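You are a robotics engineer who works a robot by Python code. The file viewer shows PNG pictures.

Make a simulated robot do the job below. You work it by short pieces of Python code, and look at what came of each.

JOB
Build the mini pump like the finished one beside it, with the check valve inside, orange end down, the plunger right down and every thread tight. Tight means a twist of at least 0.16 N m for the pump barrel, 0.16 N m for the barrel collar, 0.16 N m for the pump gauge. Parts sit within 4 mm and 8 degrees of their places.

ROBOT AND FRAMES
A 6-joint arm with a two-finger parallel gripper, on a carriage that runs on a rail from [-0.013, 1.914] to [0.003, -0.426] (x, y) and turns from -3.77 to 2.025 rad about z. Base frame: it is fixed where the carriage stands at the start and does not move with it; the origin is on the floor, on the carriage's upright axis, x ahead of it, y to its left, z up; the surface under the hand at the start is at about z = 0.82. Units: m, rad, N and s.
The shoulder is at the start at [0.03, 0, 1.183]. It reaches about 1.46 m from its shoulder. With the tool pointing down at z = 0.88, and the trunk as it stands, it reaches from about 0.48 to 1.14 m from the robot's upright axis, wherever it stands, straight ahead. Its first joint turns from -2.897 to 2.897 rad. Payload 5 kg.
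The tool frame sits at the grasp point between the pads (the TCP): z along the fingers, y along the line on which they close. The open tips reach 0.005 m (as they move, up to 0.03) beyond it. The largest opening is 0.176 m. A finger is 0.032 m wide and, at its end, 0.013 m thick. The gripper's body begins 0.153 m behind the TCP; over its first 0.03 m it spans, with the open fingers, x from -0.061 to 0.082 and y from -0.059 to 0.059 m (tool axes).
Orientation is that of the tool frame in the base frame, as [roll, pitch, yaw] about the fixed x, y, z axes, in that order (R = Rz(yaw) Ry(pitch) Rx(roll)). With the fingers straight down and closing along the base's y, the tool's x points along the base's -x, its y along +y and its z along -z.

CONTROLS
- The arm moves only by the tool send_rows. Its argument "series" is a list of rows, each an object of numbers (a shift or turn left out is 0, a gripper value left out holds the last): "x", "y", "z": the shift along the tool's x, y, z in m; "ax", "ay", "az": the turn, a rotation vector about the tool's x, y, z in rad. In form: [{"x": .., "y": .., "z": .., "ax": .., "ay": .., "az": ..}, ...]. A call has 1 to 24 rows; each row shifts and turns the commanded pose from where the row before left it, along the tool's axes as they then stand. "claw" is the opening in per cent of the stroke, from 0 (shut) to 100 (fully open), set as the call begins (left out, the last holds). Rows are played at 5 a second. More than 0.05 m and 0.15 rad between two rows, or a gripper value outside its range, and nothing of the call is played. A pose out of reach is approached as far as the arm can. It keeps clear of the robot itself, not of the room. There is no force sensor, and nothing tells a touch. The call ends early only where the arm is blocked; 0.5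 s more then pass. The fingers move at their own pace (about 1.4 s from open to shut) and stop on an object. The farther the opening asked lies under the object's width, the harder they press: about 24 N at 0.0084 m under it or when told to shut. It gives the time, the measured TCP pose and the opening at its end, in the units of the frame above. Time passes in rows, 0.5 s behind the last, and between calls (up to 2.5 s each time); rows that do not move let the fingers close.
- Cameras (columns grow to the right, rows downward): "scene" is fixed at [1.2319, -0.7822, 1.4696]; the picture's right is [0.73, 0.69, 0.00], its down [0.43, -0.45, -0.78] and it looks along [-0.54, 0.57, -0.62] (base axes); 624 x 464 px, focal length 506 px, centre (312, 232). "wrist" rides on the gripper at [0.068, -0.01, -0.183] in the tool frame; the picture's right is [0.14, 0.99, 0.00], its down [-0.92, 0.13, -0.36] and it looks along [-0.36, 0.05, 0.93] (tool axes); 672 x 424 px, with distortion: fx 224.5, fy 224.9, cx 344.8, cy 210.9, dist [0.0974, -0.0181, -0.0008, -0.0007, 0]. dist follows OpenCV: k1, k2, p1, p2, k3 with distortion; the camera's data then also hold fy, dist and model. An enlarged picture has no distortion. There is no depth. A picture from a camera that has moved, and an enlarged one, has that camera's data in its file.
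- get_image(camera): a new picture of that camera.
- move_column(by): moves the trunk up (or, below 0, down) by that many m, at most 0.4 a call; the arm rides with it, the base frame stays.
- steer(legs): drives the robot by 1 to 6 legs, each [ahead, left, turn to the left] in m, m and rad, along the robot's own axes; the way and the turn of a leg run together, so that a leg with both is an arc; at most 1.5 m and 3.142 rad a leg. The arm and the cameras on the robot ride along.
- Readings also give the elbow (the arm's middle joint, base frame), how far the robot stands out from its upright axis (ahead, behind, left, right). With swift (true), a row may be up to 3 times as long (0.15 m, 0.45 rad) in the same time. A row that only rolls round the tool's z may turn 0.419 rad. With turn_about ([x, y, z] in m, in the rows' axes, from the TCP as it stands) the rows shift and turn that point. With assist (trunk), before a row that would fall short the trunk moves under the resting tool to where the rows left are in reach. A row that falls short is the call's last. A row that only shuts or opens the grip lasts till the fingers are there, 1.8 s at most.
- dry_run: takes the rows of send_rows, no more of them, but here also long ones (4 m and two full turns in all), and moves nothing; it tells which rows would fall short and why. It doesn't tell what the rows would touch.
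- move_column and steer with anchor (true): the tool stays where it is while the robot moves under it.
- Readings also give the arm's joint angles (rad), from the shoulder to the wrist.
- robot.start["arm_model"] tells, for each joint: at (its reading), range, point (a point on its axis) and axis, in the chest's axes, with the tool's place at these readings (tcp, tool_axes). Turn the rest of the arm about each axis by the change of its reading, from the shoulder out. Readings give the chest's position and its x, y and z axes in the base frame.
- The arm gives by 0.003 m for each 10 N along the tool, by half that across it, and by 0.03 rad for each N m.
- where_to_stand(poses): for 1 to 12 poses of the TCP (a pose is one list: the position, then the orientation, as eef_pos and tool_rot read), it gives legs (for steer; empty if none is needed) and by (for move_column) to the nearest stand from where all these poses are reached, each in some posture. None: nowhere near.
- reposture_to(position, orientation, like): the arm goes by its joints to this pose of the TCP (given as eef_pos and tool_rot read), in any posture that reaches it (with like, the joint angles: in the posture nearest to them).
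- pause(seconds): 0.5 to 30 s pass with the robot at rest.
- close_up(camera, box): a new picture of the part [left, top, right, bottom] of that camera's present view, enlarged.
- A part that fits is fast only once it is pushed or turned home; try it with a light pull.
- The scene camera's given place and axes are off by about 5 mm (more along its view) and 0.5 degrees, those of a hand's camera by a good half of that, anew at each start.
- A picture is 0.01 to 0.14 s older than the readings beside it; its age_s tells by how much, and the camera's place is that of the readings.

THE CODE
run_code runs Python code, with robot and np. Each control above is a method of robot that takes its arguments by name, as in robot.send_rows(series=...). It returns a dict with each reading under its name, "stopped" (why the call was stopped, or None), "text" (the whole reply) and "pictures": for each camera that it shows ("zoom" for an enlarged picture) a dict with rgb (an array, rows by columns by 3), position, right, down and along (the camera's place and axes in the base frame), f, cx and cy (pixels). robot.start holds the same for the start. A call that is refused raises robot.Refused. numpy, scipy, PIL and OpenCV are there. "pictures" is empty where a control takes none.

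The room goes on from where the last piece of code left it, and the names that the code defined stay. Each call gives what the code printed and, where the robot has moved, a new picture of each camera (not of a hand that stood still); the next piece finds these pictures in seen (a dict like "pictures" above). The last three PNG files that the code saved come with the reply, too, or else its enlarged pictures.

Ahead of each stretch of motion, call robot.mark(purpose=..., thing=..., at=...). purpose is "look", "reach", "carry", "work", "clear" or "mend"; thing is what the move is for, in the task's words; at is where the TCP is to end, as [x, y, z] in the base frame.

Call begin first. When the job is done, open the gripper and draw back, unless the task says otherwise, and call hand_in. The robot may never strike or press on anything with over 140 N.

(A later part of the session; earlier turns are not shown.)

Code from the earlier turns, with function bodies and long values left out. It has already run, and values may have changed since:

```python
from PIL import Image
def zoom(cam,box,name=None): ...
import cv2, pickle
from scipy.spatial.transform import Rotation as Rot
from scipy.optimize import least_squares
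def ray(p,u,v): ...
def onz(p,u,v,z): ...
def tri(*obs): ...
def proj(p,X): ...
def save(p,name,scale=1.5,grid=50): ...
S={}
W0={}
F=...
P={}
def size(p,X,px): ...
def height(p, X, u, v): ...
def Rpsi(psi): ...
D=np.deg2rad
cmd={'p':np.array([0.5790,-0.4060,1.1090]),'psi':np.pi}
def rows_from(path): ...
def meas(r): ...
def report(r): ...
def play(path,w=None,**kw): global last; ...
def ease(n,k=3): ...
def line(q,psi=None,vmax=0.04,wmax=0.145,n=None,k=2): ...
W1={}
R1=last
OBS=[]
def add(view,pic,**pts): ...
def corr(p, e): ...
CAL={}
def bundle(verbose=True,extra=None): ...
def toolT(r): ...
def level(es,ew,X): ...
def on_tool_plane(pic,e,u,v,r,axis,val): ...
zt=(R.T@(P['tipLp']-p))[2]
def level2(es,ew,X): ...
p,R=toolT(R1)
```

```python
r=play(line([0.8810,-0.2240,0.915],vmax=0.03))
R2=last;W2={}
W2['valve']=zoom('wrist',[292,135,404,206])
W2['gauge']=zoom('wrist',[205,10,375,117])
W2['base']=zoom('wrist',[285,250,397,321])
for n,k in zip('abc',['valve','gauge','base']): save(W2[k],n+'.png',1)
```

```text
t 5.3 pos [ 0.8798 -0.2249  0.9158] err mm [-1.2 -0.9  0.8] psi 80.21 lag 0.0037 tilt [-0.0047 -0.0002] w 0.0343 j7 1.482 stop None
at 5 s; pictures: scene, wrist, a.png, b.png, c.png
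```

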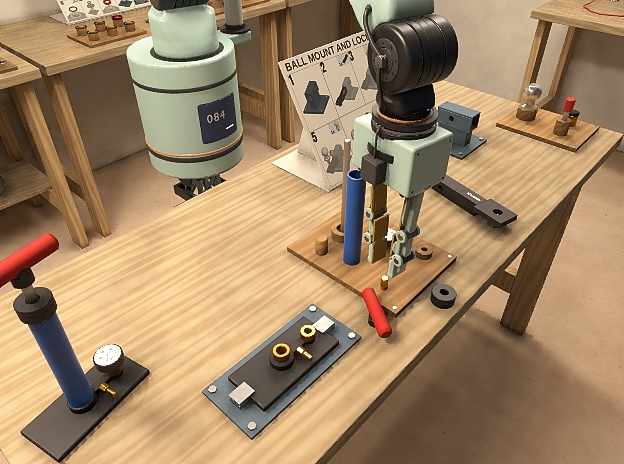

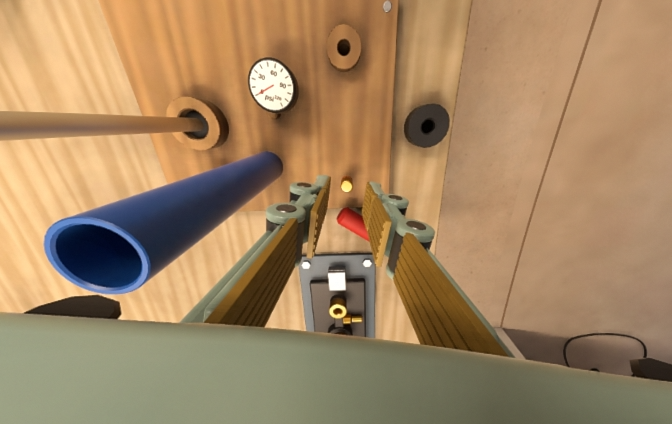

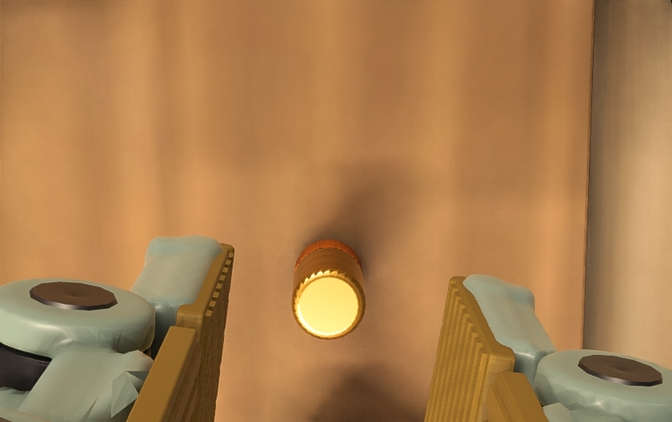

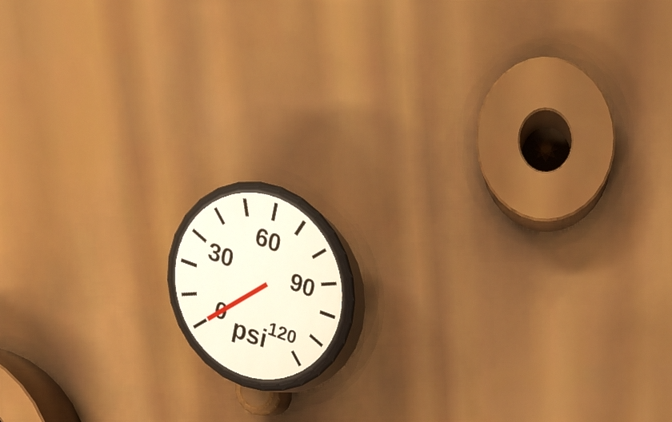

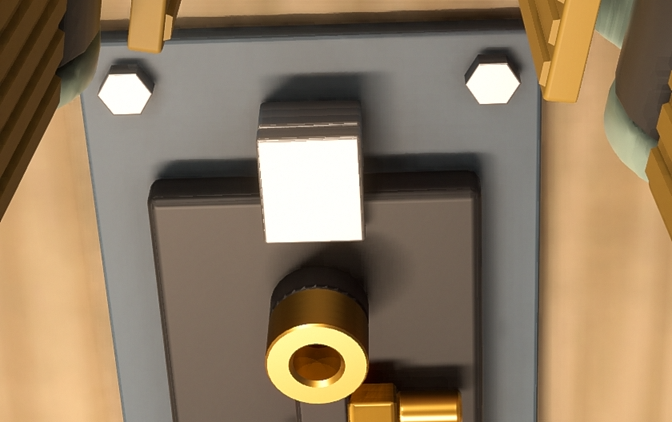

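```python
add('W2',W2['valve'],valve=(328,306.5))
add('W2',W2['gauge'],gauge=(258.5,286),ring=(545.5,139.5))
add('W2',W2['base'],port=(316.5,364),boltC=(124.5,94),boltD=(492.5,83.5))
bundle(extra=level)
p,R=toolT(R1);print(R.T@(P['tipLp']-p))
bundle(extra=level2)
p,R=toolT(R1);print(R.T@(P['tipLp']-p))
p,R=toolT(R2);print('valve in tool',R.T@(P['valve']-p))
S['tips2']=zoom('scene',[335,225,439,302]);save(S['tips2'],'a.png',1)
```

```text
es [-1.8839 -1.7085  4.6365  4.7744  4.1414  4.0086] 
ew [-1.5444  1.0066  1.2323 -6.7503 -1.4717 -2.3277] sd [1.0222 1.4081 2.7161 1.2208 1.4799 2.9773]
barrel [ 0.7897 -0.204   1.0218] sd [0.8 0.9 2.9]
boltA [ 0.8211 -0.5598  0.8303] sd [0.6 0.5 3. ]
boltB [ 0.9069 -0.5593  0.8303] sd [0.7 0.6 3. ]
boltC [ 0.8196 -0.344   0.8304] sd [0.5 0.5 3. ]
boltD [ 0.9054 -0.3433  0.8304] sd [0.6 0.6 3. ]
collar [ 0.9674 -0.1673  0.8415] sd [1.1 1.1 3. ]
gauge [ 0.8162 -0.1291  0.8659] sd [1.1 1.1 3. ]
port [ 0.8629 -0.4009  0.8564] sd [0.5 0.5 3. ]
ring [ 0.8807 -0.0991  0.847 ] sd [1.2 1.2 3.1]
rod [ 0.7311 -0.1601  1.0469] sd [1.  1.1 2.9]
screw [ 0.9218 -0.2487  0.8335] sd [0.8 0.8 3. ]
screw2 [ 0.9206 -0.069   0.8336] sd [1.3 1.3 3.1]
spigot [ 0.8632 -0.4589  0.8625] sd [0.5 0.5 3. ]
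tipLp [ 0.8645 -0.2026  1.0128] sd [0.9 0.9 2.9]
valve [ 0.88   -0.2242  0.8587] sd [0.8 0.8 3. ]
rms 0.37038630821010676 []
[ 0.0165 -0.0178  0.0261]
es [-1.9921 -1.7661  5.3125  4.7829  4.0756  4.0984] 
ew [-1.6378  1.4149  1.4462 -6.5867 -1.5274 -2.2497] sd [1.0022 1.1252 2.7047 1.1874 1.4773 2.9736]
barrel [ 0.7897 -0.2044  1.0219] sd [0.8 0.3 2.9]
boltA [ 0.8211 -0.5597  0.8306] sd [0.6 0.5 3. ]
boltB [ 0.9067 -0.5593  0.8307] sd [0.6 0.6 3. ]
boltC [ 0.8195 -0.3441  0.8307] sd [0.5 0.4 3. ]
boltD [ 0.9052 -0.3435  0.8308] sd [0.5 0.5 3. ]
collar [ 0.9671 -0.1677  0.8419] sd [1.  0.6 3. ]
gauge [ 0.8162 -0.1296  0.8663] sd [1.1 0.4 3. ]
port [ 0.8628 -0.4011  0.8567] sd [0.4 0.4 2.9]
ring [ 0.8806 -0.0996  0.8473] sd [1.2 0.5 3. ]
rod [ 0.7312 -0.1605  1.0471] sd [1.  0.5 2.9]
screw [ 0.9217 -0.249   0.8339] sd [0.8 0.5 3. ]
screw2 [ 0.9205 -0.0695  0.8339] sd [1.3 0.6 3. ]
spigot [ 0.8631 -0.459   0.8628] sd [0.4 0.4 2.9]
tipLp [ 0.8644 -0.203   1.0129] sd [0.8 0.3 2.9]
valve [ 0.8799 -0.2245  0.859 ] sd [0.8 0.4 3. ]
rms 0.3697026013308273 []
[ 0.016  -0.0178  0.026 ]
valve in tool [0.0004 0.0003 0.0568]
at 5 s; pictures: a.png
```

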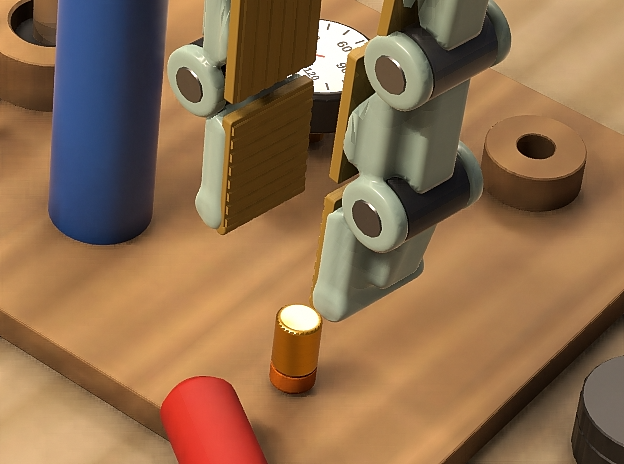

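```python
r=play(line([0.8811,-0.2238,0.8725],vmax=0.02))
p,R=toolT(r);t=R.T@(P['valve']-p);print('valve in tool',t)
if abs(t[0])<0.002 and abs(t[1])<0.0015:
    r=play([(cmd['p'],cmd['psi'])],w=0.004)
R3=last;W3={}
W3['valve']=zoom('wrist',[292,160,404,231]);save(W3['valve'],'a.png',1)
S['tips3']=zoom('scene',[335,235,439,312]);save(S['tips3'],'b.png',1)
```

```text
t 6.5 pos [ 0.8815 -0.2238  0.8718] err mm [ 0.4  0.  -0.7] psi 80.21 lag 0.0037 tilt [-0.0027 -0.0005] w 0.0343 j7 1.484 stop None
valve in tool [-0.001  -0.0014  0.0128]
t 7.2 pos [ 0.8815 -0.2236  0.8722] err mm [ 0.4  0.2 -0.3] psi 80.21 lag 0.0037 tilt [-0.0027 -0.0005] w 0.0134 j7 1.484 stop None
at 7 s; pictures: scene, wrist, a.png, b.png
```

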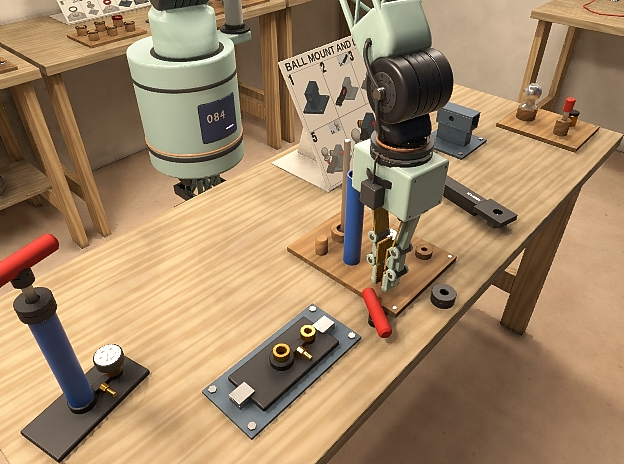

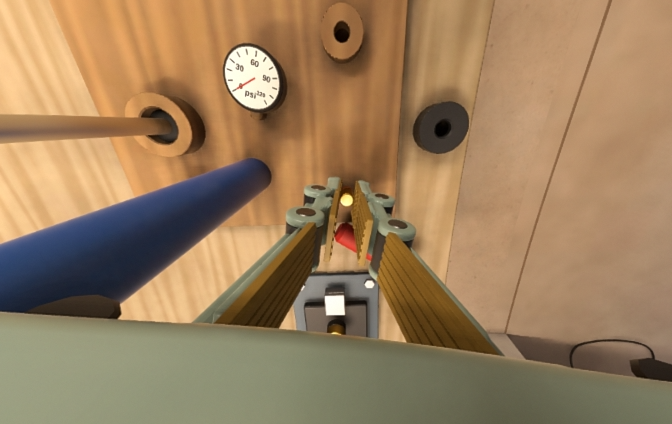

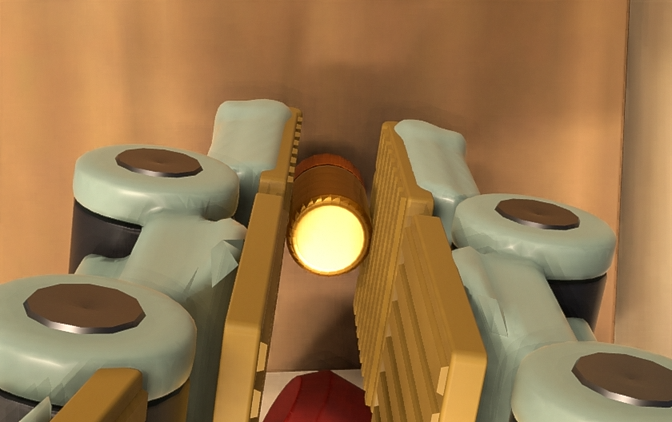

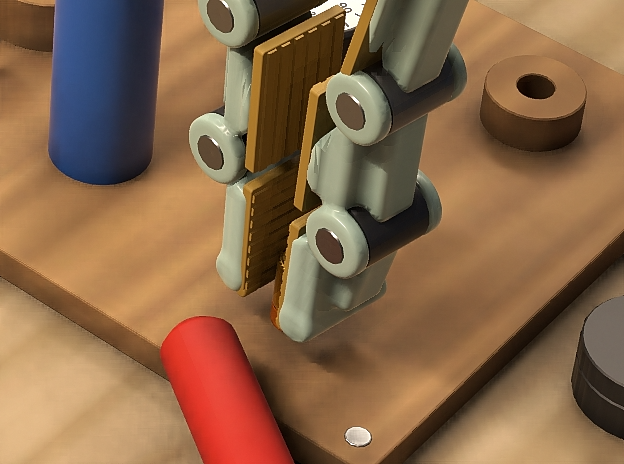

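```python
def flow(wps,vmax=0.04,wmax=0.145,rad=0.03,k=2):
    # wps: list of (pos,psi); rounded corners, eased ends
    Q=[np.r_[cmd['p'],cmd['psi']]]+[np.r_[np.array(q,float),a] for q,a in wps]
    pts=[Q[0]]
    for i in range(1,len(Q)-1):
        l0=np.linalg.norm(Q[i][:3]-Q[i-1][:3]);l1=np.linalg.norm(Q[i+1][:3]-Q[i][:3])
        a=Q[i]+(Q[i-1]-Q[i])*min(0.5,rad/max(l0,1e-6));b=Q[i]+(Q[i+1]-Q[i])*min(0.5,rad/max(l1,1e-6))
        pts+=[(1-t)**2*a+2*t*(1-t)*Q[i]+t*t*b for t in np.linspace(0,1,21)]
    pts=np.array(pts+[Q[-1]]);d=np.diff(pts,axis=0)
    s=np.r_[0,np.cumsum(np.maximum(np.linalg.norm(d[:,:3],axis=1)/vmax,np.abs(d[:,3])/wmax)+1e-9)]
    n=1
    while np.max(np.diff(np.r_[0,ease(n,k)]))*s[-1]>1: n+=1
    out=np.array([np.interp(ease(n,k)*s[-1],s,pts[:,j]) for j in range(4)]).T
    return [(o[:3],o[3]) for o in out]
def run(path,w=None,**kw):
    n=len(path);m=-(-n//24);step=-(-n//m)
    for i in range(0,n,step):
        r=play(path[i:i+step],w=w if i==0 else None,**kw)
        if r['stopped']: break
    return r
robot.mark(purpose='carry',thing='check valve',at=[0.863,-0.459,0.884])
path=flow([([0.8811,-0.2238,0.945],D(80)),([0.8635,-0.459,0.945],D(139)),([0.8635,-0.459,0.913],D(139))],vmax=0.035)
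print(len(path))
r=run(path)
R4=last;W4={}
W4['valve']=zoom('wrist',[292,160,404,231]);save(W4['valve'],'a.png',1)
S['tips4']=zoom('scene',[232,298,336,375]);save(S['tips4'],'b.png',1)
```

```text
12
t 10.0 pos [ 0.8641 -0.4593  0.9125] err mm [ 0.6 -0.3 -0.5] psi 139.00 lag -0.0000 tilt [-0.0012  0.0032] w 0.0134 j7 0.209 stop None
at 10 s; pictures: scene, wrist, a.png, b.png
```

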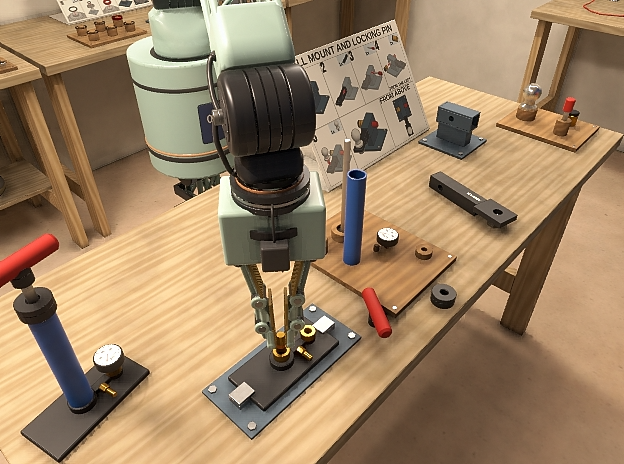

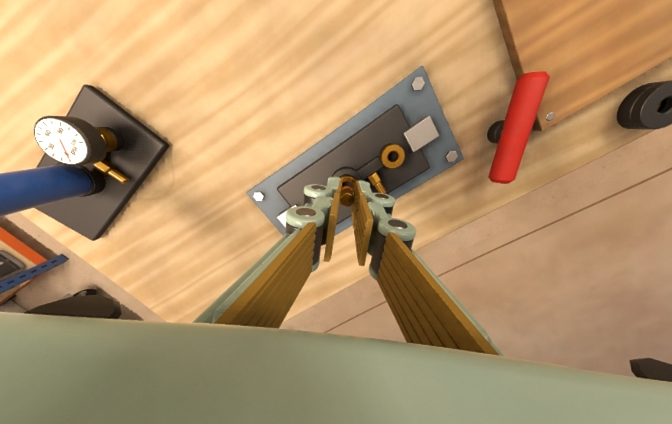

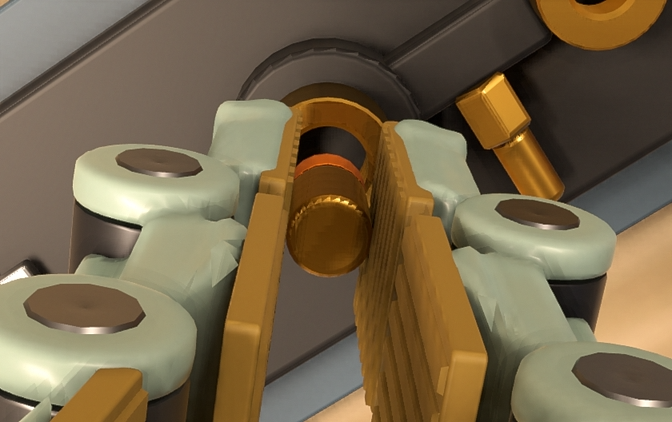

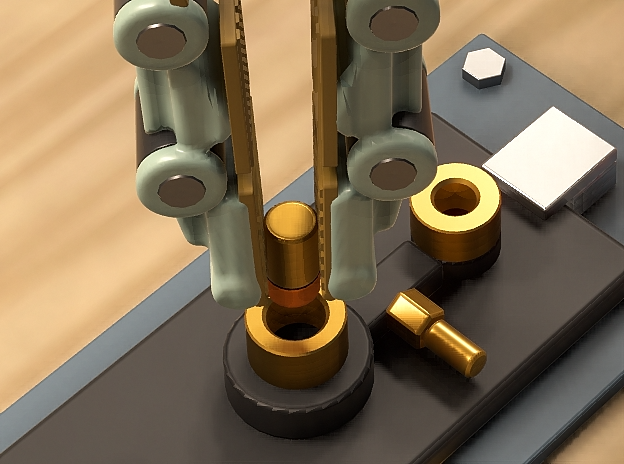

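```python
W4['fix']=zoom('wrist',[365,68,477,178]);W4['l']=zoom('wrist',[225,160,337,231]);W4['r']=zoom('wrist',[470,65,600,190])
save(W4['fix'],'a.png',1);save(W4['l'],'b.png',1);save(W4['r'],'c.png',1)
```

```text
at 10 s; pictures: a.png, b.png, c.png
```

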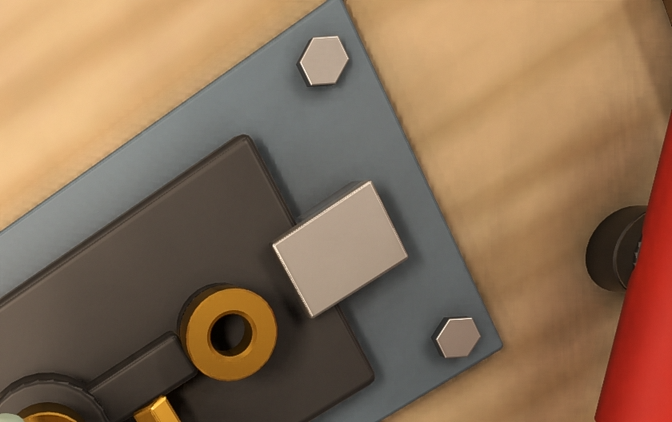

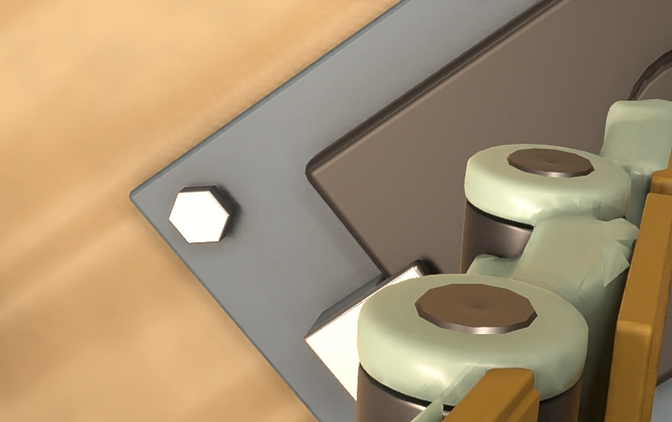

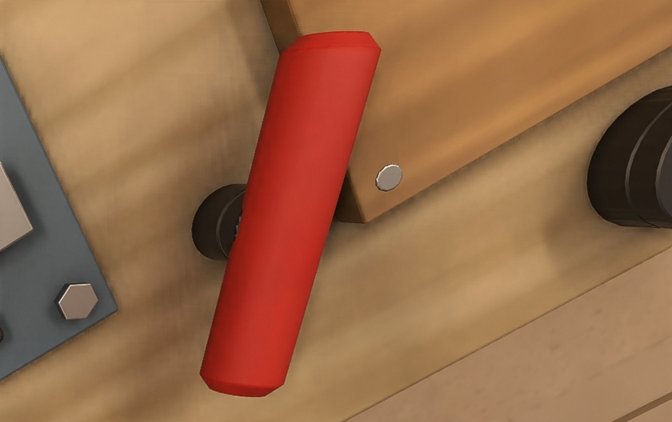

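```python
add('W4',W4['fix'],port=(231.5,334),boltC=(324.5,60.5),boltD=(458,337.5))
add('W4',W4['l'],boltA=(199,217.5))
add('W4',W4['r'],screw=(389.5,177.5))
add('S',S['tips4'],vheld=(290.5,219.5));add('W4',W4['valve'],vheld=(328.5,239.5))
bundle(extra=level2)
p,R=toolT(R4);print('held top in tool',R.T@(P['vheld']-p),'spigot in tool',R.T@(P['spigot']-p))
print('valve bottom',P['vheld']+R[:,2]*0.027,'spigot',P['spigot'])
def cS(p): return corr(p,CAL['es'])
def cW(p,v=None): return corr(p,CAL['ew']+(CAL['ev'][v] if v else 0))
def draw(pic,circles,name,scale=1.5):
    im=cv2.resize(pic['rgb'],None,fx=scale,fy=scale,interpolation=cv2.INTER_CUBIC).copy()
    for c,r,col in circles:
        for a in np.linspace(0,2*np.pi,60,endpoint=False):
            u=(proj(pic,np.array(c)+[r*np.cos(a),r*np.sin(a),0])+0.5)*scale-0.5
            cv2.circle(im,(int(round(u[0])),int(round(u[1]))),1,col,-1)
    Image.fromarray(im).save(name)
G=(0,255,0);M=(255,0,255)
cs=[(P['spigot'],0.0127,G),(P['vheld']+R[:,2]*0.0265,0.0065,M)]
draw(cS(S['tips4']),cs,'a.png');draw(cW(W4['valve'],'W4'),cs,'b.png')
```

```text
es [-1.0982 -1.8743  4.2826  4.1021  2.8562  3.2588] 
ew [-2.0521  1.0759  1.3652 -5.8056 -0.5101 -3.2783] sd [0.5034 1.0962 2.6755 1.0869 1.0247 1.5731]
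barrel [ 0.7894 -0.2043  1.0214] sd [0.5 0.3 2.9]
boltA [ 0.8213 -0.5602  0.8297] sd [0.4 0.4 2.9]
boltB [ 0.9071 -0.5595  0.8298] sd [0.5 0.4 2.9]
boltC [ 0.8196 -0.3441  0.8298] sd [0.4 0.3 2.9]
boltD [ 0.9054 -0.3434  0.8299] sd [0.4 0.3 2.9]
collar [ 0.9671 -0.1672  0.8409] sd [0.6 0.4 2.9]
gauge [ 0.8158 -0.1293  0.8654] sd [0.6 0.4 2.9]
port [ 0.8628 -0.4011  0.8558] sd [0.4 0.3 2.9]
ring [ 0.8804 -0.0991  0.8464] sd [0.6 0.4 3. ]
rod [ 0.7308 -0.1604  1.0467] sd [0.6 0.4 2.9]
screw [ 0.9217 -0.2489  0.8328] sd [0.5 0.4 2.9]
screw2 [ 0.9203 -0.0689  0.8329] sd [0.7 0.5 2.9]
spigot [ 0.8633 -0.4591  0.862 ] sd [0.4 0.4 2.9]
tipLp [ 0.8642 -0.2028  1.0124] sd [0.5 0.3 2.8]
valve [ 0.8798 -0.2243  0.8581] sd [0.5 0.3 2.9]
vheld [ 0.8643 -0.4599  0.8987] sd [0.4 0.3 2.9]
rms 0.404406402553844 [('boltA', 'W1', array([1. , 1.7]))]
held top in tool [-0.0006 -0.0003  0.0138] spigot in tool [ 0.0006 -0.0004  0.0505]
valve bottom [ 0.8643 -0.4598  0.8717] spigot [ 0.8633 -0.4591  0.862 ]
at 10 s; pictures: a.png, b.png
```

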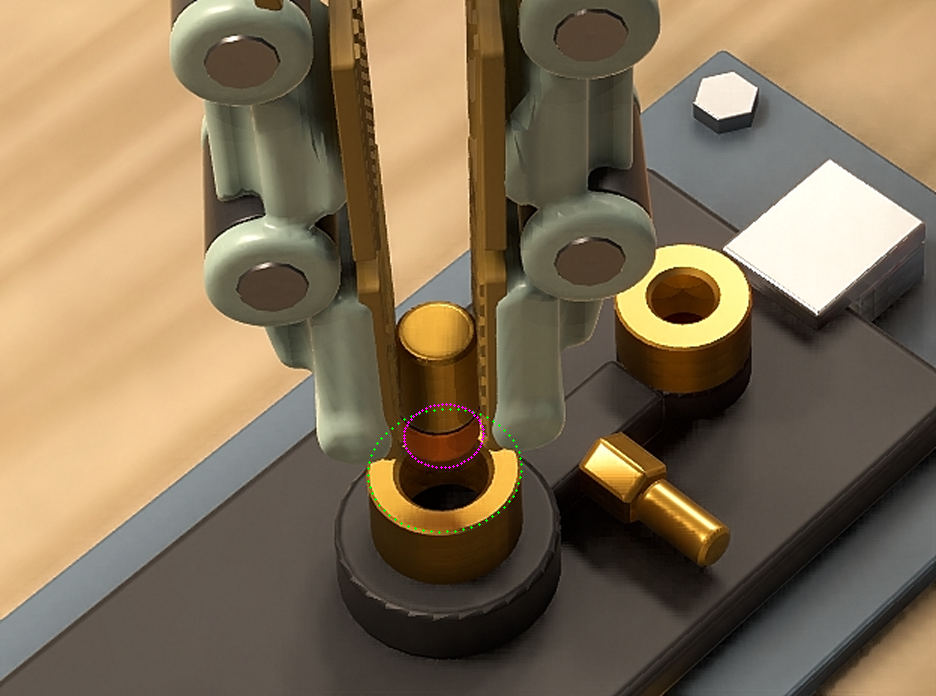

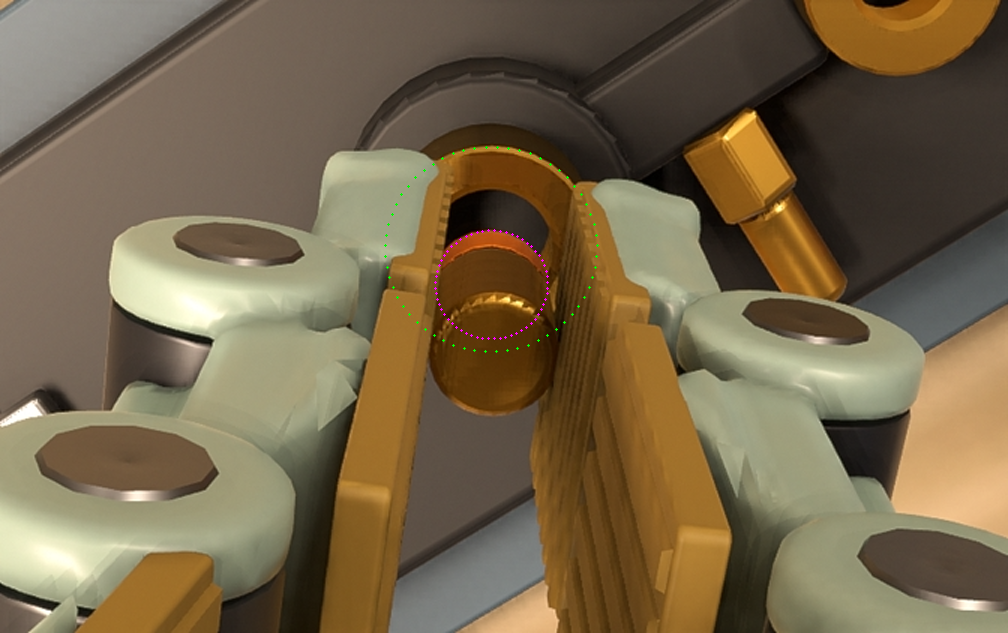

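```python
held=R.T@(P['vheld']-p)+[0,0,0.0265]
def where(r,h): 
    p,R=toolT(r);return p+R@h
c=cmd['p']+np.r_[(P['spigot']-where(R4,held))[:2],0]
r=play([(c+[0,0,-0.003],cmd['psi']),(c+[0,0,-0.008],cmd['psi'])])
e=P['spigot']-where(r,held);print('to go',e)
c=cmd['p']+np.r_[e[:2]*0.7,0]
r=play(line([c[0],c[1],0.8915],n=4))
print('to go',P['spigot']-where(r,held))
S['t5']=zoom('scene',[232,298,336,375]);save(S['t5'],'b.png',1)
w=zoom('wrist',[292,160,404,231],'a.png')
```

```text
t 10.6 pos [ 0.863  -0.4574  0.9047] err mm [ 0.5  0.9 -0.3] psi 138.83 lag -0.0030 tilt [-0.002   0.0038] w 0.0134 j7 0.211 stop None
to go [ 0.0001 -0.0012 -0.0024]
t 11.9 pos [ 0.8618 -0.4594  0.8932] err mm [-0.8 -0.2  1.7] psi 138.83 lag -0.0030 tilt [-0.0012  0.0032] w 0.0134 j7 0.211 stop None
to go [0.0013 0.0008 0.0091]
at 12 s; pictures: scene, wrist, b.png, a.png
```

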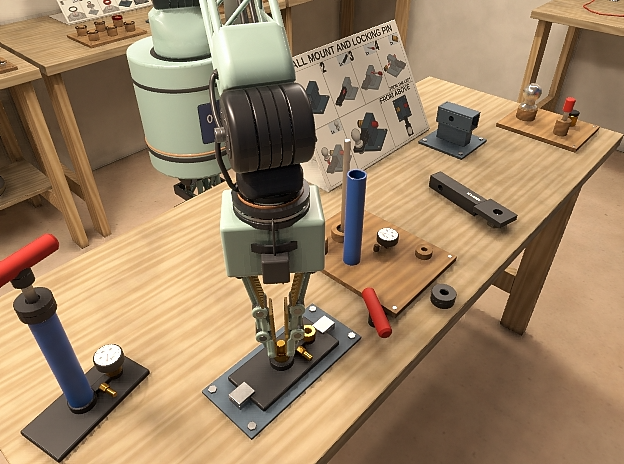

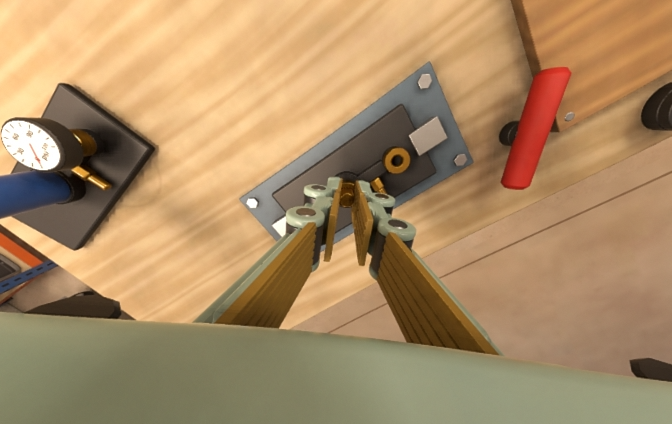

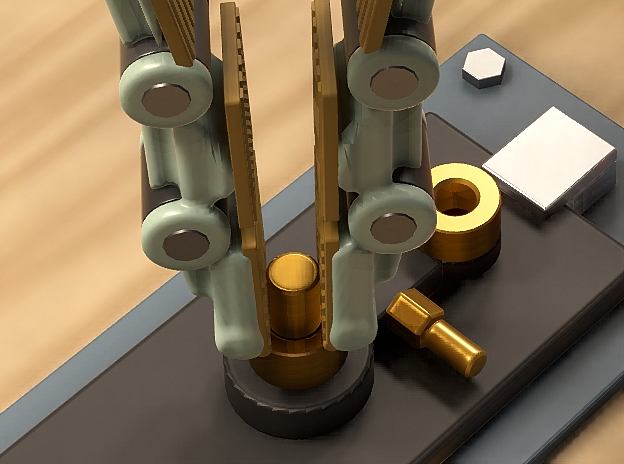

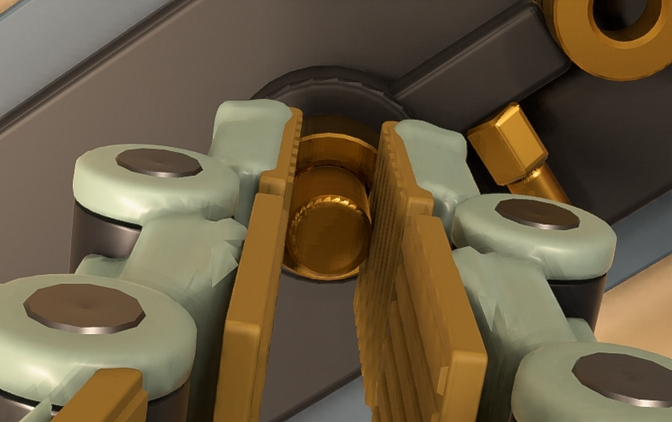

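```python
o,d=ray(cS(S['t5']),294,272);print(height(cS(S['t5']),P['spigot'],294,272))
robot.mark(purpose='clear',thing='check valve',at=[0.863,-0.459,0.93])
c=cmd['p'].copy()
r=play([(c,cmd['psi'])]*2+line(c+[0,0,0.04],n=3),w=0.060)
R5=last;W5={}
S['t5']=zoom('scene',[232,298,336,375]);save(S['t5'],'b.png',1)
W5['valve']=zoom('wrist',[292,140,404,211],'a.png')
```

```text
0.8775883164641033
t 14.0 pos [ 0.8628 -0.4594  0.9323] err mm [ 0.2 -0.2  0.8] psi 138.83 lag -0.0030 tilt [-0.0012  0.0032] w 0.06 j7 0.211 stop None
at 14 s; pictures: scene, wrist, b.png, a.png
```

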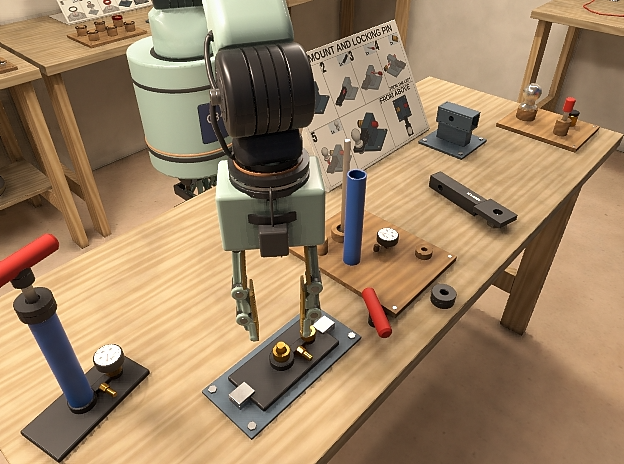

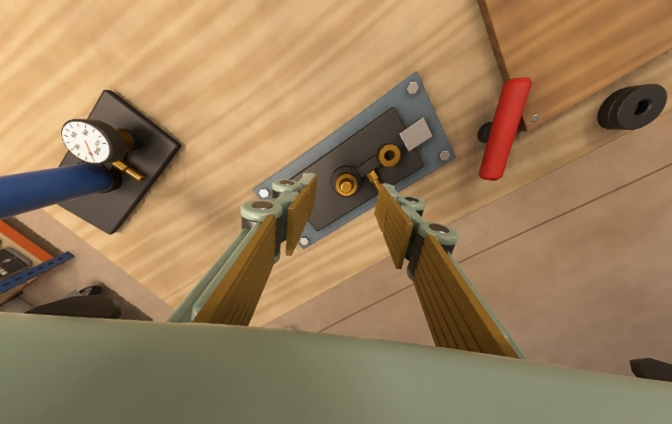

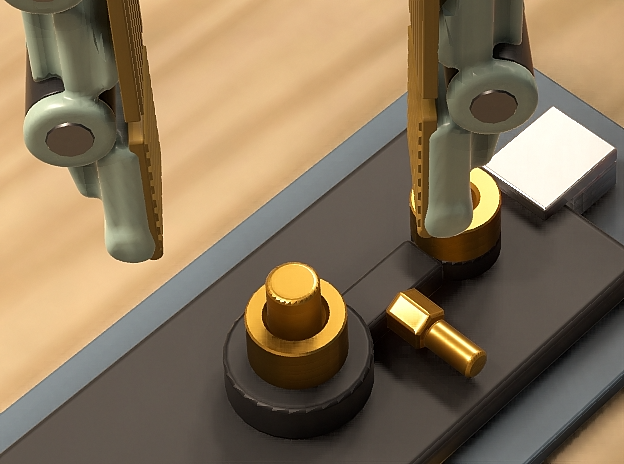

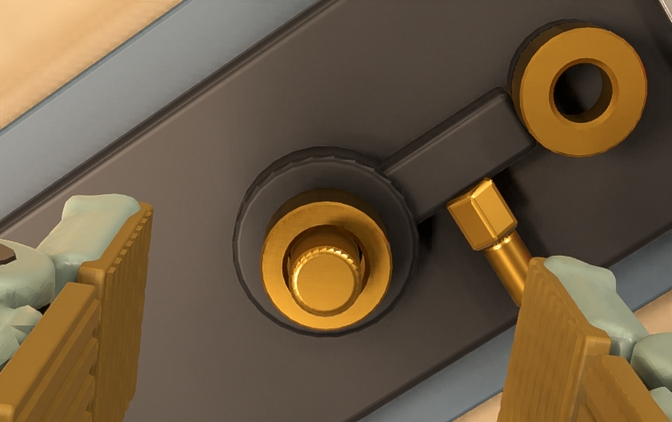

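```python
print('valve top',height(cS(S['t5']),P['spigot'],292.5,282.5),'spigot top',P['spigot'][2])
add('W5',W5['valve'],spigot=(326.5,265),port=(583.5,91))
OBST={'barrel':(P['barrel'].copy(),0.0165),'rod':(P['rod'].copy(),0.006)}
def clearance(path,w,skip=()):
    out={}
    pp=[(cmd['p'],cmd['psi'])]+list(path)
    for n,(c,rad) in OBST.items():
        if n in skip: continue
        best=9
        for (q0,a0),(q1,a1) in zip(pp[:-1],pp[1:]):
            for s in (0.25,0.5,0.75,1):
                q=q0+(np.array(q1)-q0)*s;t=Rpsi(a0+(a1-a0)*s).T@(c-q)
                for x0,x1,y,zb in ((-0.024,0.024,w/2+0.04,0.03),(-0.061,0.082,0.059,-0.153)):
                    dh=np.hypot(max(x0-t[0],t[0]-x1,0),max(abs(t[1])-y,0))-rad
                    dv=t[2]-zb
                    best=min(best,np.hypot(dh,dv) if dh>0 and dv>0 else max(dh,dv))
        out[n]=round(best*1000)
    return out
g=P['gauge']
path=flow([([0.905,-0.19,0.97],D(45)),([g[0],g[1],0.95],D(35)),([g[0],g[1],0.915],D(35))],vmax=0.04)
print(len(path),clearance(path+[(np.r_[g[:2],0.877],D(35))],0.062))
```

```text
valve top 0.8736591379534095 spigot top 0.8619537287113698
17 {'barrel': 9, 'rod': 20}
at 14 s; pictures: none, as the robot has not moved
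```

```python
robot.mark(purpose='reach',thing='pump gauge',at=[float(g[0]),float(g[1]),0.877])
r=run(path)
R6=last;W6={}
W6['gauge']=zoom('wrist',[285,140,411,219],'a.png')
S['t6']=zoom('scene',[335,180,439,257],'b.png')
```

```text
t 17.9 pos [ 0.8142 -0.1302  0.9157] err mm [-1.6 -0.9  0.7] psi 35.07 lag 0.0011 tilt [-0.0053  0.0006] w 0.06 j7 2.365 stop None
at 18 s; pictures: scene, wrist, a.png, b.png
```

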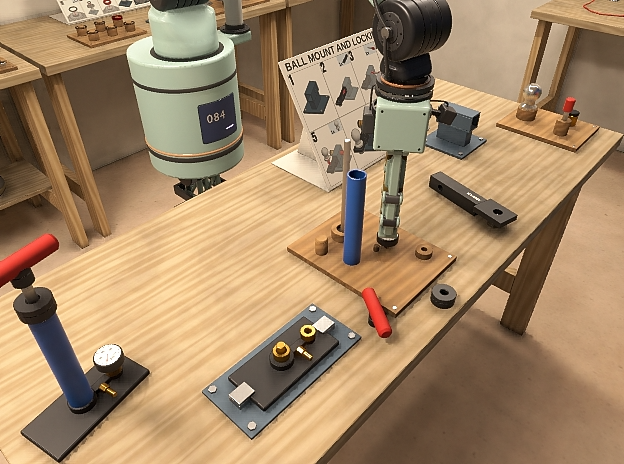

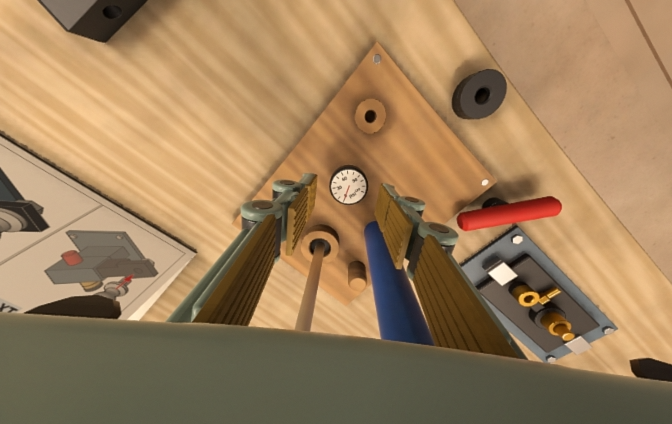

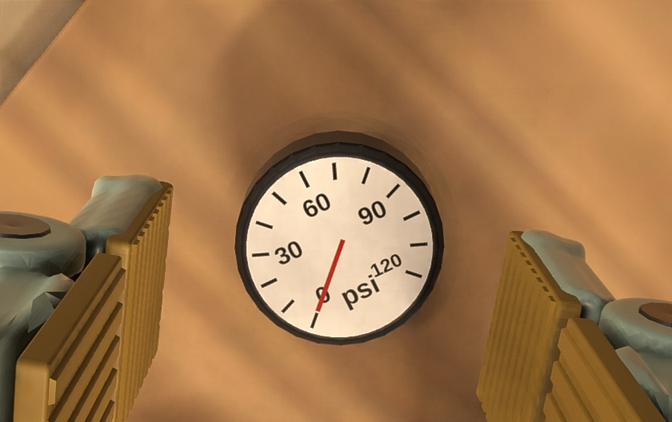

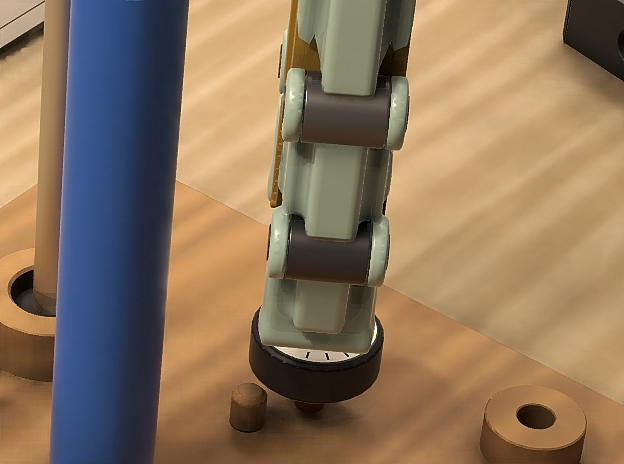

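```python
def fitcirc(xy):
    A=np.c_[2*xy,np.ones(len(xy))];s=np.linalg.lstsq(A,(xy**2).sum(1),rcond=None)[0]
    x0=np.r_[s[:2],np.sqrt(s[2]+s[:2]@s[:2])]
    so=least_squares(lambda x:np.linalg.norm(xy-x[:2],axis=1)-x[2],x0,loss='cauchy',f_scale=0.0002,x_scale=0.001)
    return so.x,np.median(np.abs(so.fun))
def dial(pic,r,zt,seed,thr=150):
    # dial's centre in the tool frame, on the tool plane z=zt
    m=(pic['rgb'].min(2)>thr).astype(np.uint8)
    cs,_=cv2.findContours(m,cv2.RETR_EXTERNAL,cv2.CHAIN_APPROX_NONE)
    c=max([c for c in cs if cv2.pointPolygonTest(c,seed,False)>=0],key=cv2.contourArea)[:,0]
    xy=np.array([on_tool_plane(pic,CAL['ew'],u,v,r,2,zt)[:2] for u,v in c])
    return fitcirc(xy)
p,R=toolT(R6);print(R.T@(P['gauge']-p))
print(dial(W6['gauge'],R6,0.0503,(339,220),130))
W6['a']=zoom('wrist',[345,45,515,152],'a.png');W6['b']=zoom('wrist',[450,165,580,255],'b.png');W6['c']=zoom('wrist',[490,275,630,370],'c.png')
```

```text
[0.0021 0.0003 0.0503]
(array([0.0033, 0.0003, 0.0184]), np.float64(4.7236889880793165e-05))
at 18 s; pictures: a.png, b.png, c.png
```

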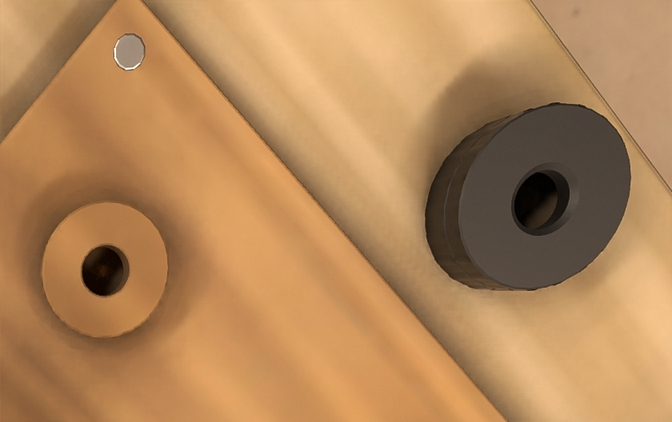

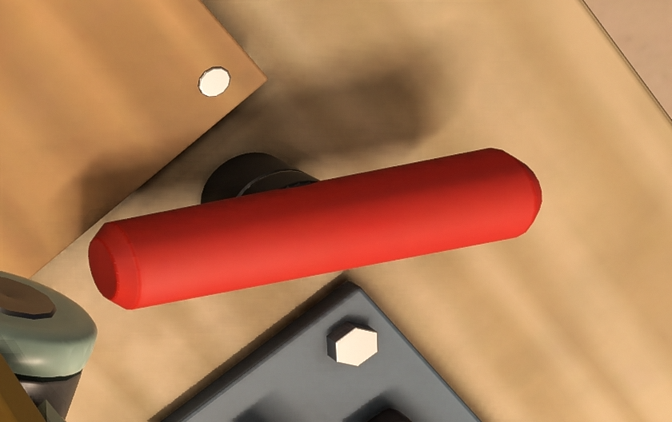

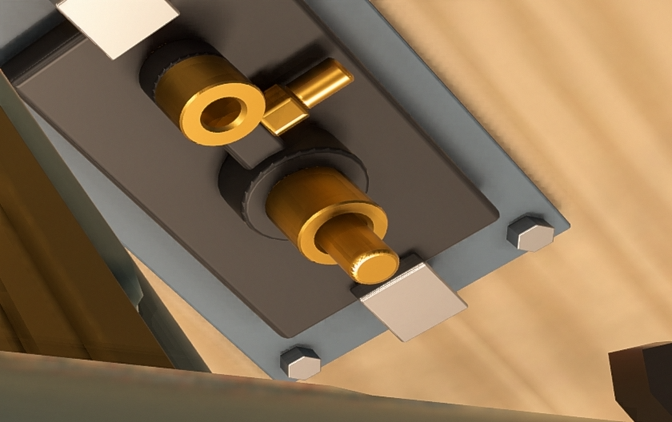

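```python
add('W6',W6['gauge'],gauge=(339,246.5))
add('W6',W6['a'],ring=(105,270.5),screw2=(129.5,51.5),collar=(545,198.5))
add('W6',W6['b'],screw=(214,81.5),boltD=(356.5,347))
add('W6',W6['c'],port=(223.5,114),boltA=(303.5,368),boltB=(535.5,238))
import inspect
def bundle(verbose=True,extra=None,sp=0.0005,sr=0.0012):
    names=sorted({o[0] for o in OBS if sum(1 for q in OBS if q[0]==o[0])>1})
    views=sorted({o[1] for o in OBS if o[1]!='S'})
    ob=[o for o in OBS if o[0] in names]
    X0=[tri(*[(o[2],o[3],o[4]) for o in ob if o[0]==n])[0] for n in names]
    nv=len(views)
    def un(x): return x[:6],x[6:12],x[12:12+6*nv].reshape(nv,6),x[12+6*nv:].reshape(-1,3)
    def res(x):
        es,ew,ev,X=un(x);r=[];cache={}
        for n,v,p,u,w in ob:
            if id(p) not in cache: cache[id(p)]=corr(p,es if v=='S' else ew+ev[views.index(v)])
            r+=list((proj(cache[id(p)],X[names.index(n)])-[u,w])/0.7)
        r+=list(es/[.004,.004,.007,.007,.007,.007])+list(ew/[.0025,.0025,.0035,.004,.004,.004])
        r+=list((ev/[sp,sp,sp,sr,sr,sr]).ravel())
        if extra: r+=list(extra(es,ew,dict(zip(names,X))))
        return np.array(r)
    sol=least_squares(res,np.r_[np.zeros(12+6*nv),np.ravel(X0)],x_scale=0.001,loss='soft_l1',f_scale=2,max_nfev=25)
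    es,ew,ev,X=un(sol.x);C=np.linalg.inv(sol.jac.T@sol.jac);sd=np.sqrt(np.diag(C))
    CAL.update(es=es,ew=ew,ev=dict(zip(views,ev)))
    for i,n in enumerate(names): P[n]=X[i]
    if verbose:
        print('es',es*1000,'\new',ew*1000,'sd',sd[6:12]*1000)
        for v in views: print(v,np.round(CAL['ev'][v]*1000,1))
        for i,n in enumerate(names): print(n,X[i],'sd',np.round(sd[12+6*nv+3*i:][:3]*1000,1))
        rr=sol.fun[:2*len(ob)].reshape(-1,2)*0.7
        print('rms',np.sqrt((rr**2).mean()),[(o[0],o[1],np.round(e,1)) for o,e in zip(ob,rr) if np.abs(e).max()>1.5])
def level3(es,ew,X):
    a=on_tool_plane(W1['tips'],ew,234,99,R1,2,0.026);b=on_tool_plane(W1['tips'],ew,449,131,R1,2,0.026)
    p,R=toolT(R1);t=R.T@(X['tipLp']-p)
    return level(es,ew,X)+[((a[0]+b[0])/2-0.016)/0.0004,(a[1]+b[1])/2/0.0003,(t[2]-0.026)/0.0005]
bundle(extra=level3)
p,R=toolT(R6);print(R.T@(P['gauge']-p))
print(dial(W6['gauge'],R6,0.0503,(339,220),130))
print([on_tool_plane(W1['tips'],CAL['ew'],*uv,R1,2,0.026) for uv in [(234,99),(449,131),(419,312),(214,285)]])
print([on_tool_plane(W6['gauge'],CAL['ew'],*uv,R6,2,0.026) for uv in [(173,184),(510,232)]])
```

```text
es [-0.3647 -2.6446  3.1108  3.2219  2.9368  3.7051] 
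ew [-1.2312  1.496   1.0107 -6.2036 -1.47   -2.8288] sd [0.331  0.4058 0.6985 1.1394 1.0824 1.5245]
W0 [-0.2  0.2  0.4  0.3 -1.   0. ]
W1 [ 0.2 -0.4 -1.2 -2.7  0.8 -1.8]
W2 [ 0.6 -0.3  0.2  0.3  0.5  1.2]
W4 [-0.3  0.2 -0.2  0.2  1.  -0. ]
W5 [-0.4 -0.8 -0.3  1.1 -0.5 -0.1]
W6 [ 0.1  0.3  0.8  0.3 -0.8  0.2]
barrel [ 0.7904 -0.204   1.0218] sd [0.4 0.4 0.6]
boltA [ 0.8221 -0.5603  0.8303] sd [0.5 0.5 0.7]
boltB [ 0.9082 -0.5597  0.8304] sd [0.6 0.5 0.7]
boltC [ 0.8205 -0.3441  0.8304] sd [0.4 0.4 0.7]
boltD [ 0.9064 -0.3434  0.8305] sd [0.4 0.4 0.7]
collar [ 0.9683 -0.1672  0.8414] sd [0.5 0.5 0.7]
gauge [ 0.8169 -0.1291  0.8657] sd [0.4 0.5 0.7]
port [ 0.8638 -0.4012  0.8565] sd [0.4 0.4 0.6]
ring [ 0.8815 -0.0989  0.8466] sd [0.5 0.5 0.7]
rod [ 0.7317 -0.1601  1.047 ] sd [0.4 0.5 0.6]
screw [ 0.9228 -0.2487  0.8331] sd [0.4 0.4 0.7]
screw2 [ 0.9214 -0.0687  0.8332] sd [0.5 0.6 0.7]
spigot [ 0.8644 -0.4591  0.8626] sd [0.4 0.4 0.7]
tipLp [ 0.8653 -0.2026  1.0129] sd [0.4 0.4 0.5]
valve [ 0.8809 -0.2243  0.8586] sd [0.4 0.4 0.6]
vheld [ 0.8652 -0.4599  0.8992] sd [0.4 0.4 0.6]
rms 0.3771687434820835 [('port', 'W4', array([0. , 1.6]))]
[0.0031 0.0009 0.05  ]
(array([0.0029, 0.001 , 0.0185]), np.float64(4.776406952501297e-05))
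[array([ 0.0166, -0.0173,  0.026 ]), array([0.0163, 0.0172, 0.026 ]), array([-0.0151,  0.0177,  0.026 ]), array([-0.0151, -0.0169,  0.026 ])]
[array([ 0.0171, -0.0309,  0.026 ]), array([0.0169, 0.0294, 0.026 ])]
at 18 s; pictures: none, as the robot has not moved
```

```python
r=play(line([0.8177,-0.1287,0.8775],vmax=0.015))
R7=last;W7={}
W7['gauge']=zoom('wrist',[285,160,411,239],'a.png')
p,R=toolT(R7);t=R.T@(P['gauge']-p);print(t)
d,_=dial(W7['gauge'],R7,t[2],(339,200),130);print(d)
if abs(d[0])<0.0009 and abs(d[1])<0.0015:
    r=play([(cmd['p'],cmd['psi'])],w=0.032)
    W7['g2']=zoom('wrist',[285,160,411,239],'b.png');print(dial(W7['g2'],r,t[2],(339,200),130))
```

```text
t 19.1 pos [ 0.8155 -0.128   0.879 ] err mm [-2.2  0.7  1.5] psi 35.07 lag 0.0011 tilt [-0.0053  0.0006] w 0.06 j7 2.365 stop None
[0.0006 0.0018 0.0133]
[0.0012 0.002  0.0184]
at 19 s; pictures: scene, wrist, a.png
```

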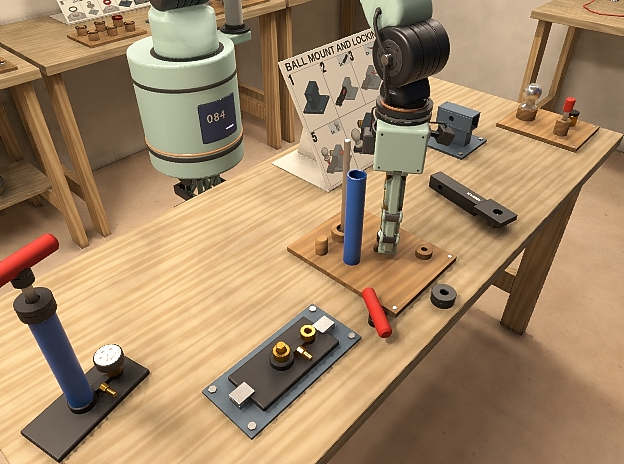

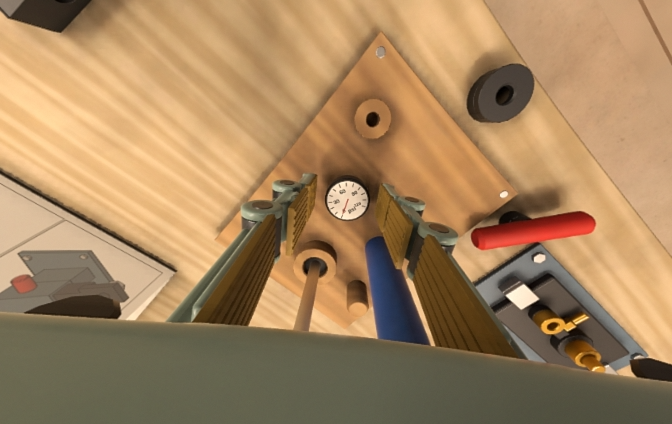

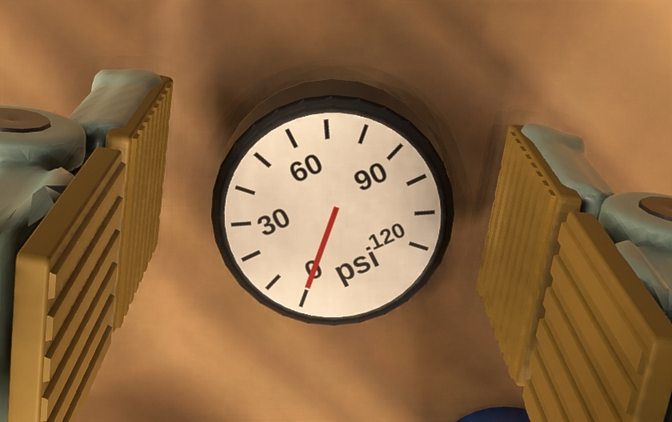

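```python
r=play([(cmd['p']+[0.0022,-0.0013,-0.0008],cmd['psi'])])
R7=last
W7['gauge']=zoom('wrist',[285,160,411,239],'a.png')
p,R=toolT(R7);t=R.T@(P['gauge']-p);print(t)
d,_=dial(W7['gauge'],R7,t[2],(339,200),130);print(d)
if abs(d[0])<0.0012 and abs(d[1])<0.0015:
    r=play([(cmd['p'],cmd['psi'])],w=0.032)
    W7['g2']=zoom('wrist',[285,160,411,239],'b.png');print(dial(W7['g2'],r,t[2],(339,200),130))
```

```text
t 19.6 pos [ 0.8178 -0.1312  0.877 ] err mm [-2.1 -1.2  0.3] psi 35.07 lag 0.0011 tilt [-0.0053  0.0006] w 0.06 j7 2.363 stop None
[ 0.0006 -0.0022  0.0113]
[ 0.0006 -0.0007  0.0184]
t 20.4 pos [ 0.8179 -0.1313  0.8771] err mm [-2.  -1.3  0.4] psi 35.07 lag 0.0011 tilt [-0.0053  0.0006] w 0.0417 j7 2.363 stop None
(array([0.0006, 0.0015, 0.0183]), np.float64(0.0001472214036356556))
at 20 s; pictures: scene, wrist, a.png, b.png
```

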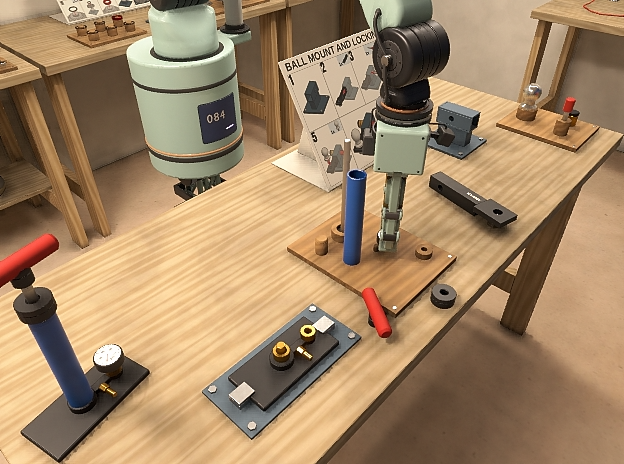

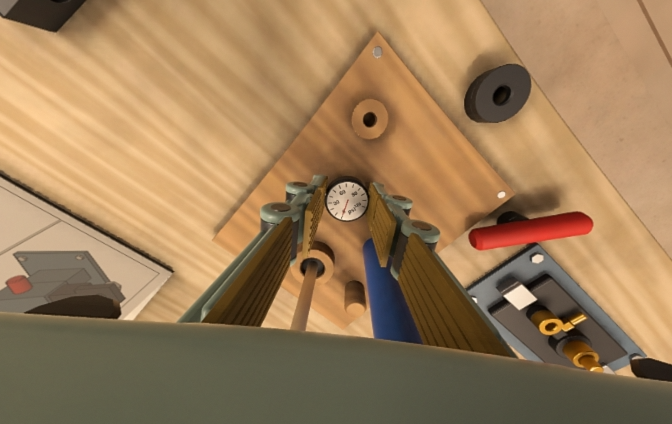

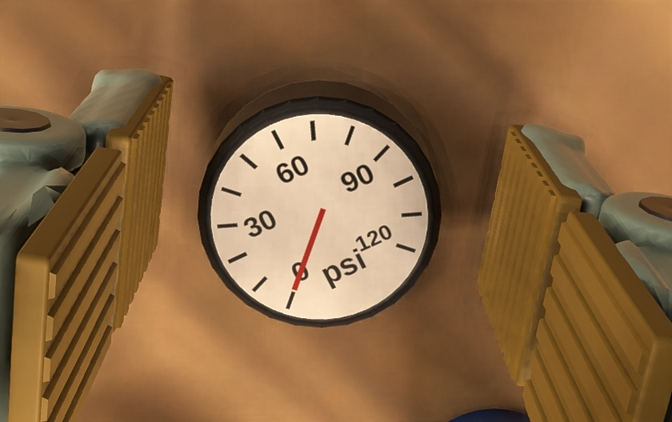

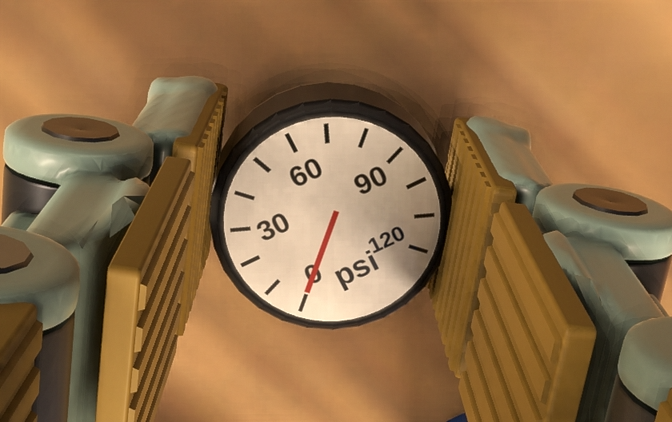

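```python
R8=last
print([on_tool_plane(W7['g2'],CAL['ew'],*uv,R8,2,0.026) for uv in [(224,86),(455,120)]])
q=P['port'];c=cmd['p'].copy()
wps=[([c[0],c[1],0.935],D(35)),([0.90,-0.18,0.95],D(70)),([q[0],q[1],0.95],D(305)),([q[0],q[1],0.922],D(314))]
path=flow(wps,vmax=0.035,wmax=0.30,rad=0.025)
print(len(path),clearance(path,0.042))
print(robot.dry_run(series=rows_from(path))['text'] if len(path)<=24 else 'long')
robot.mark(purpose='carry',thing='pump gauge',at=[float(q[0]),float(q[1]),0.90])
try:
    r=run(path)
except robot.Refused as e: print('refused',e)
```

```text
[array([ 0.0179, -0.0198,  0.026 ]), array([0.0176, 0.0214, 0.026 ])]
21 {'barrel': 11, 'rod': 23}
every row is in reach
refused row 4 steps farther than a row can; nothing moved
at 20 s; pictures: scene, wrist
```

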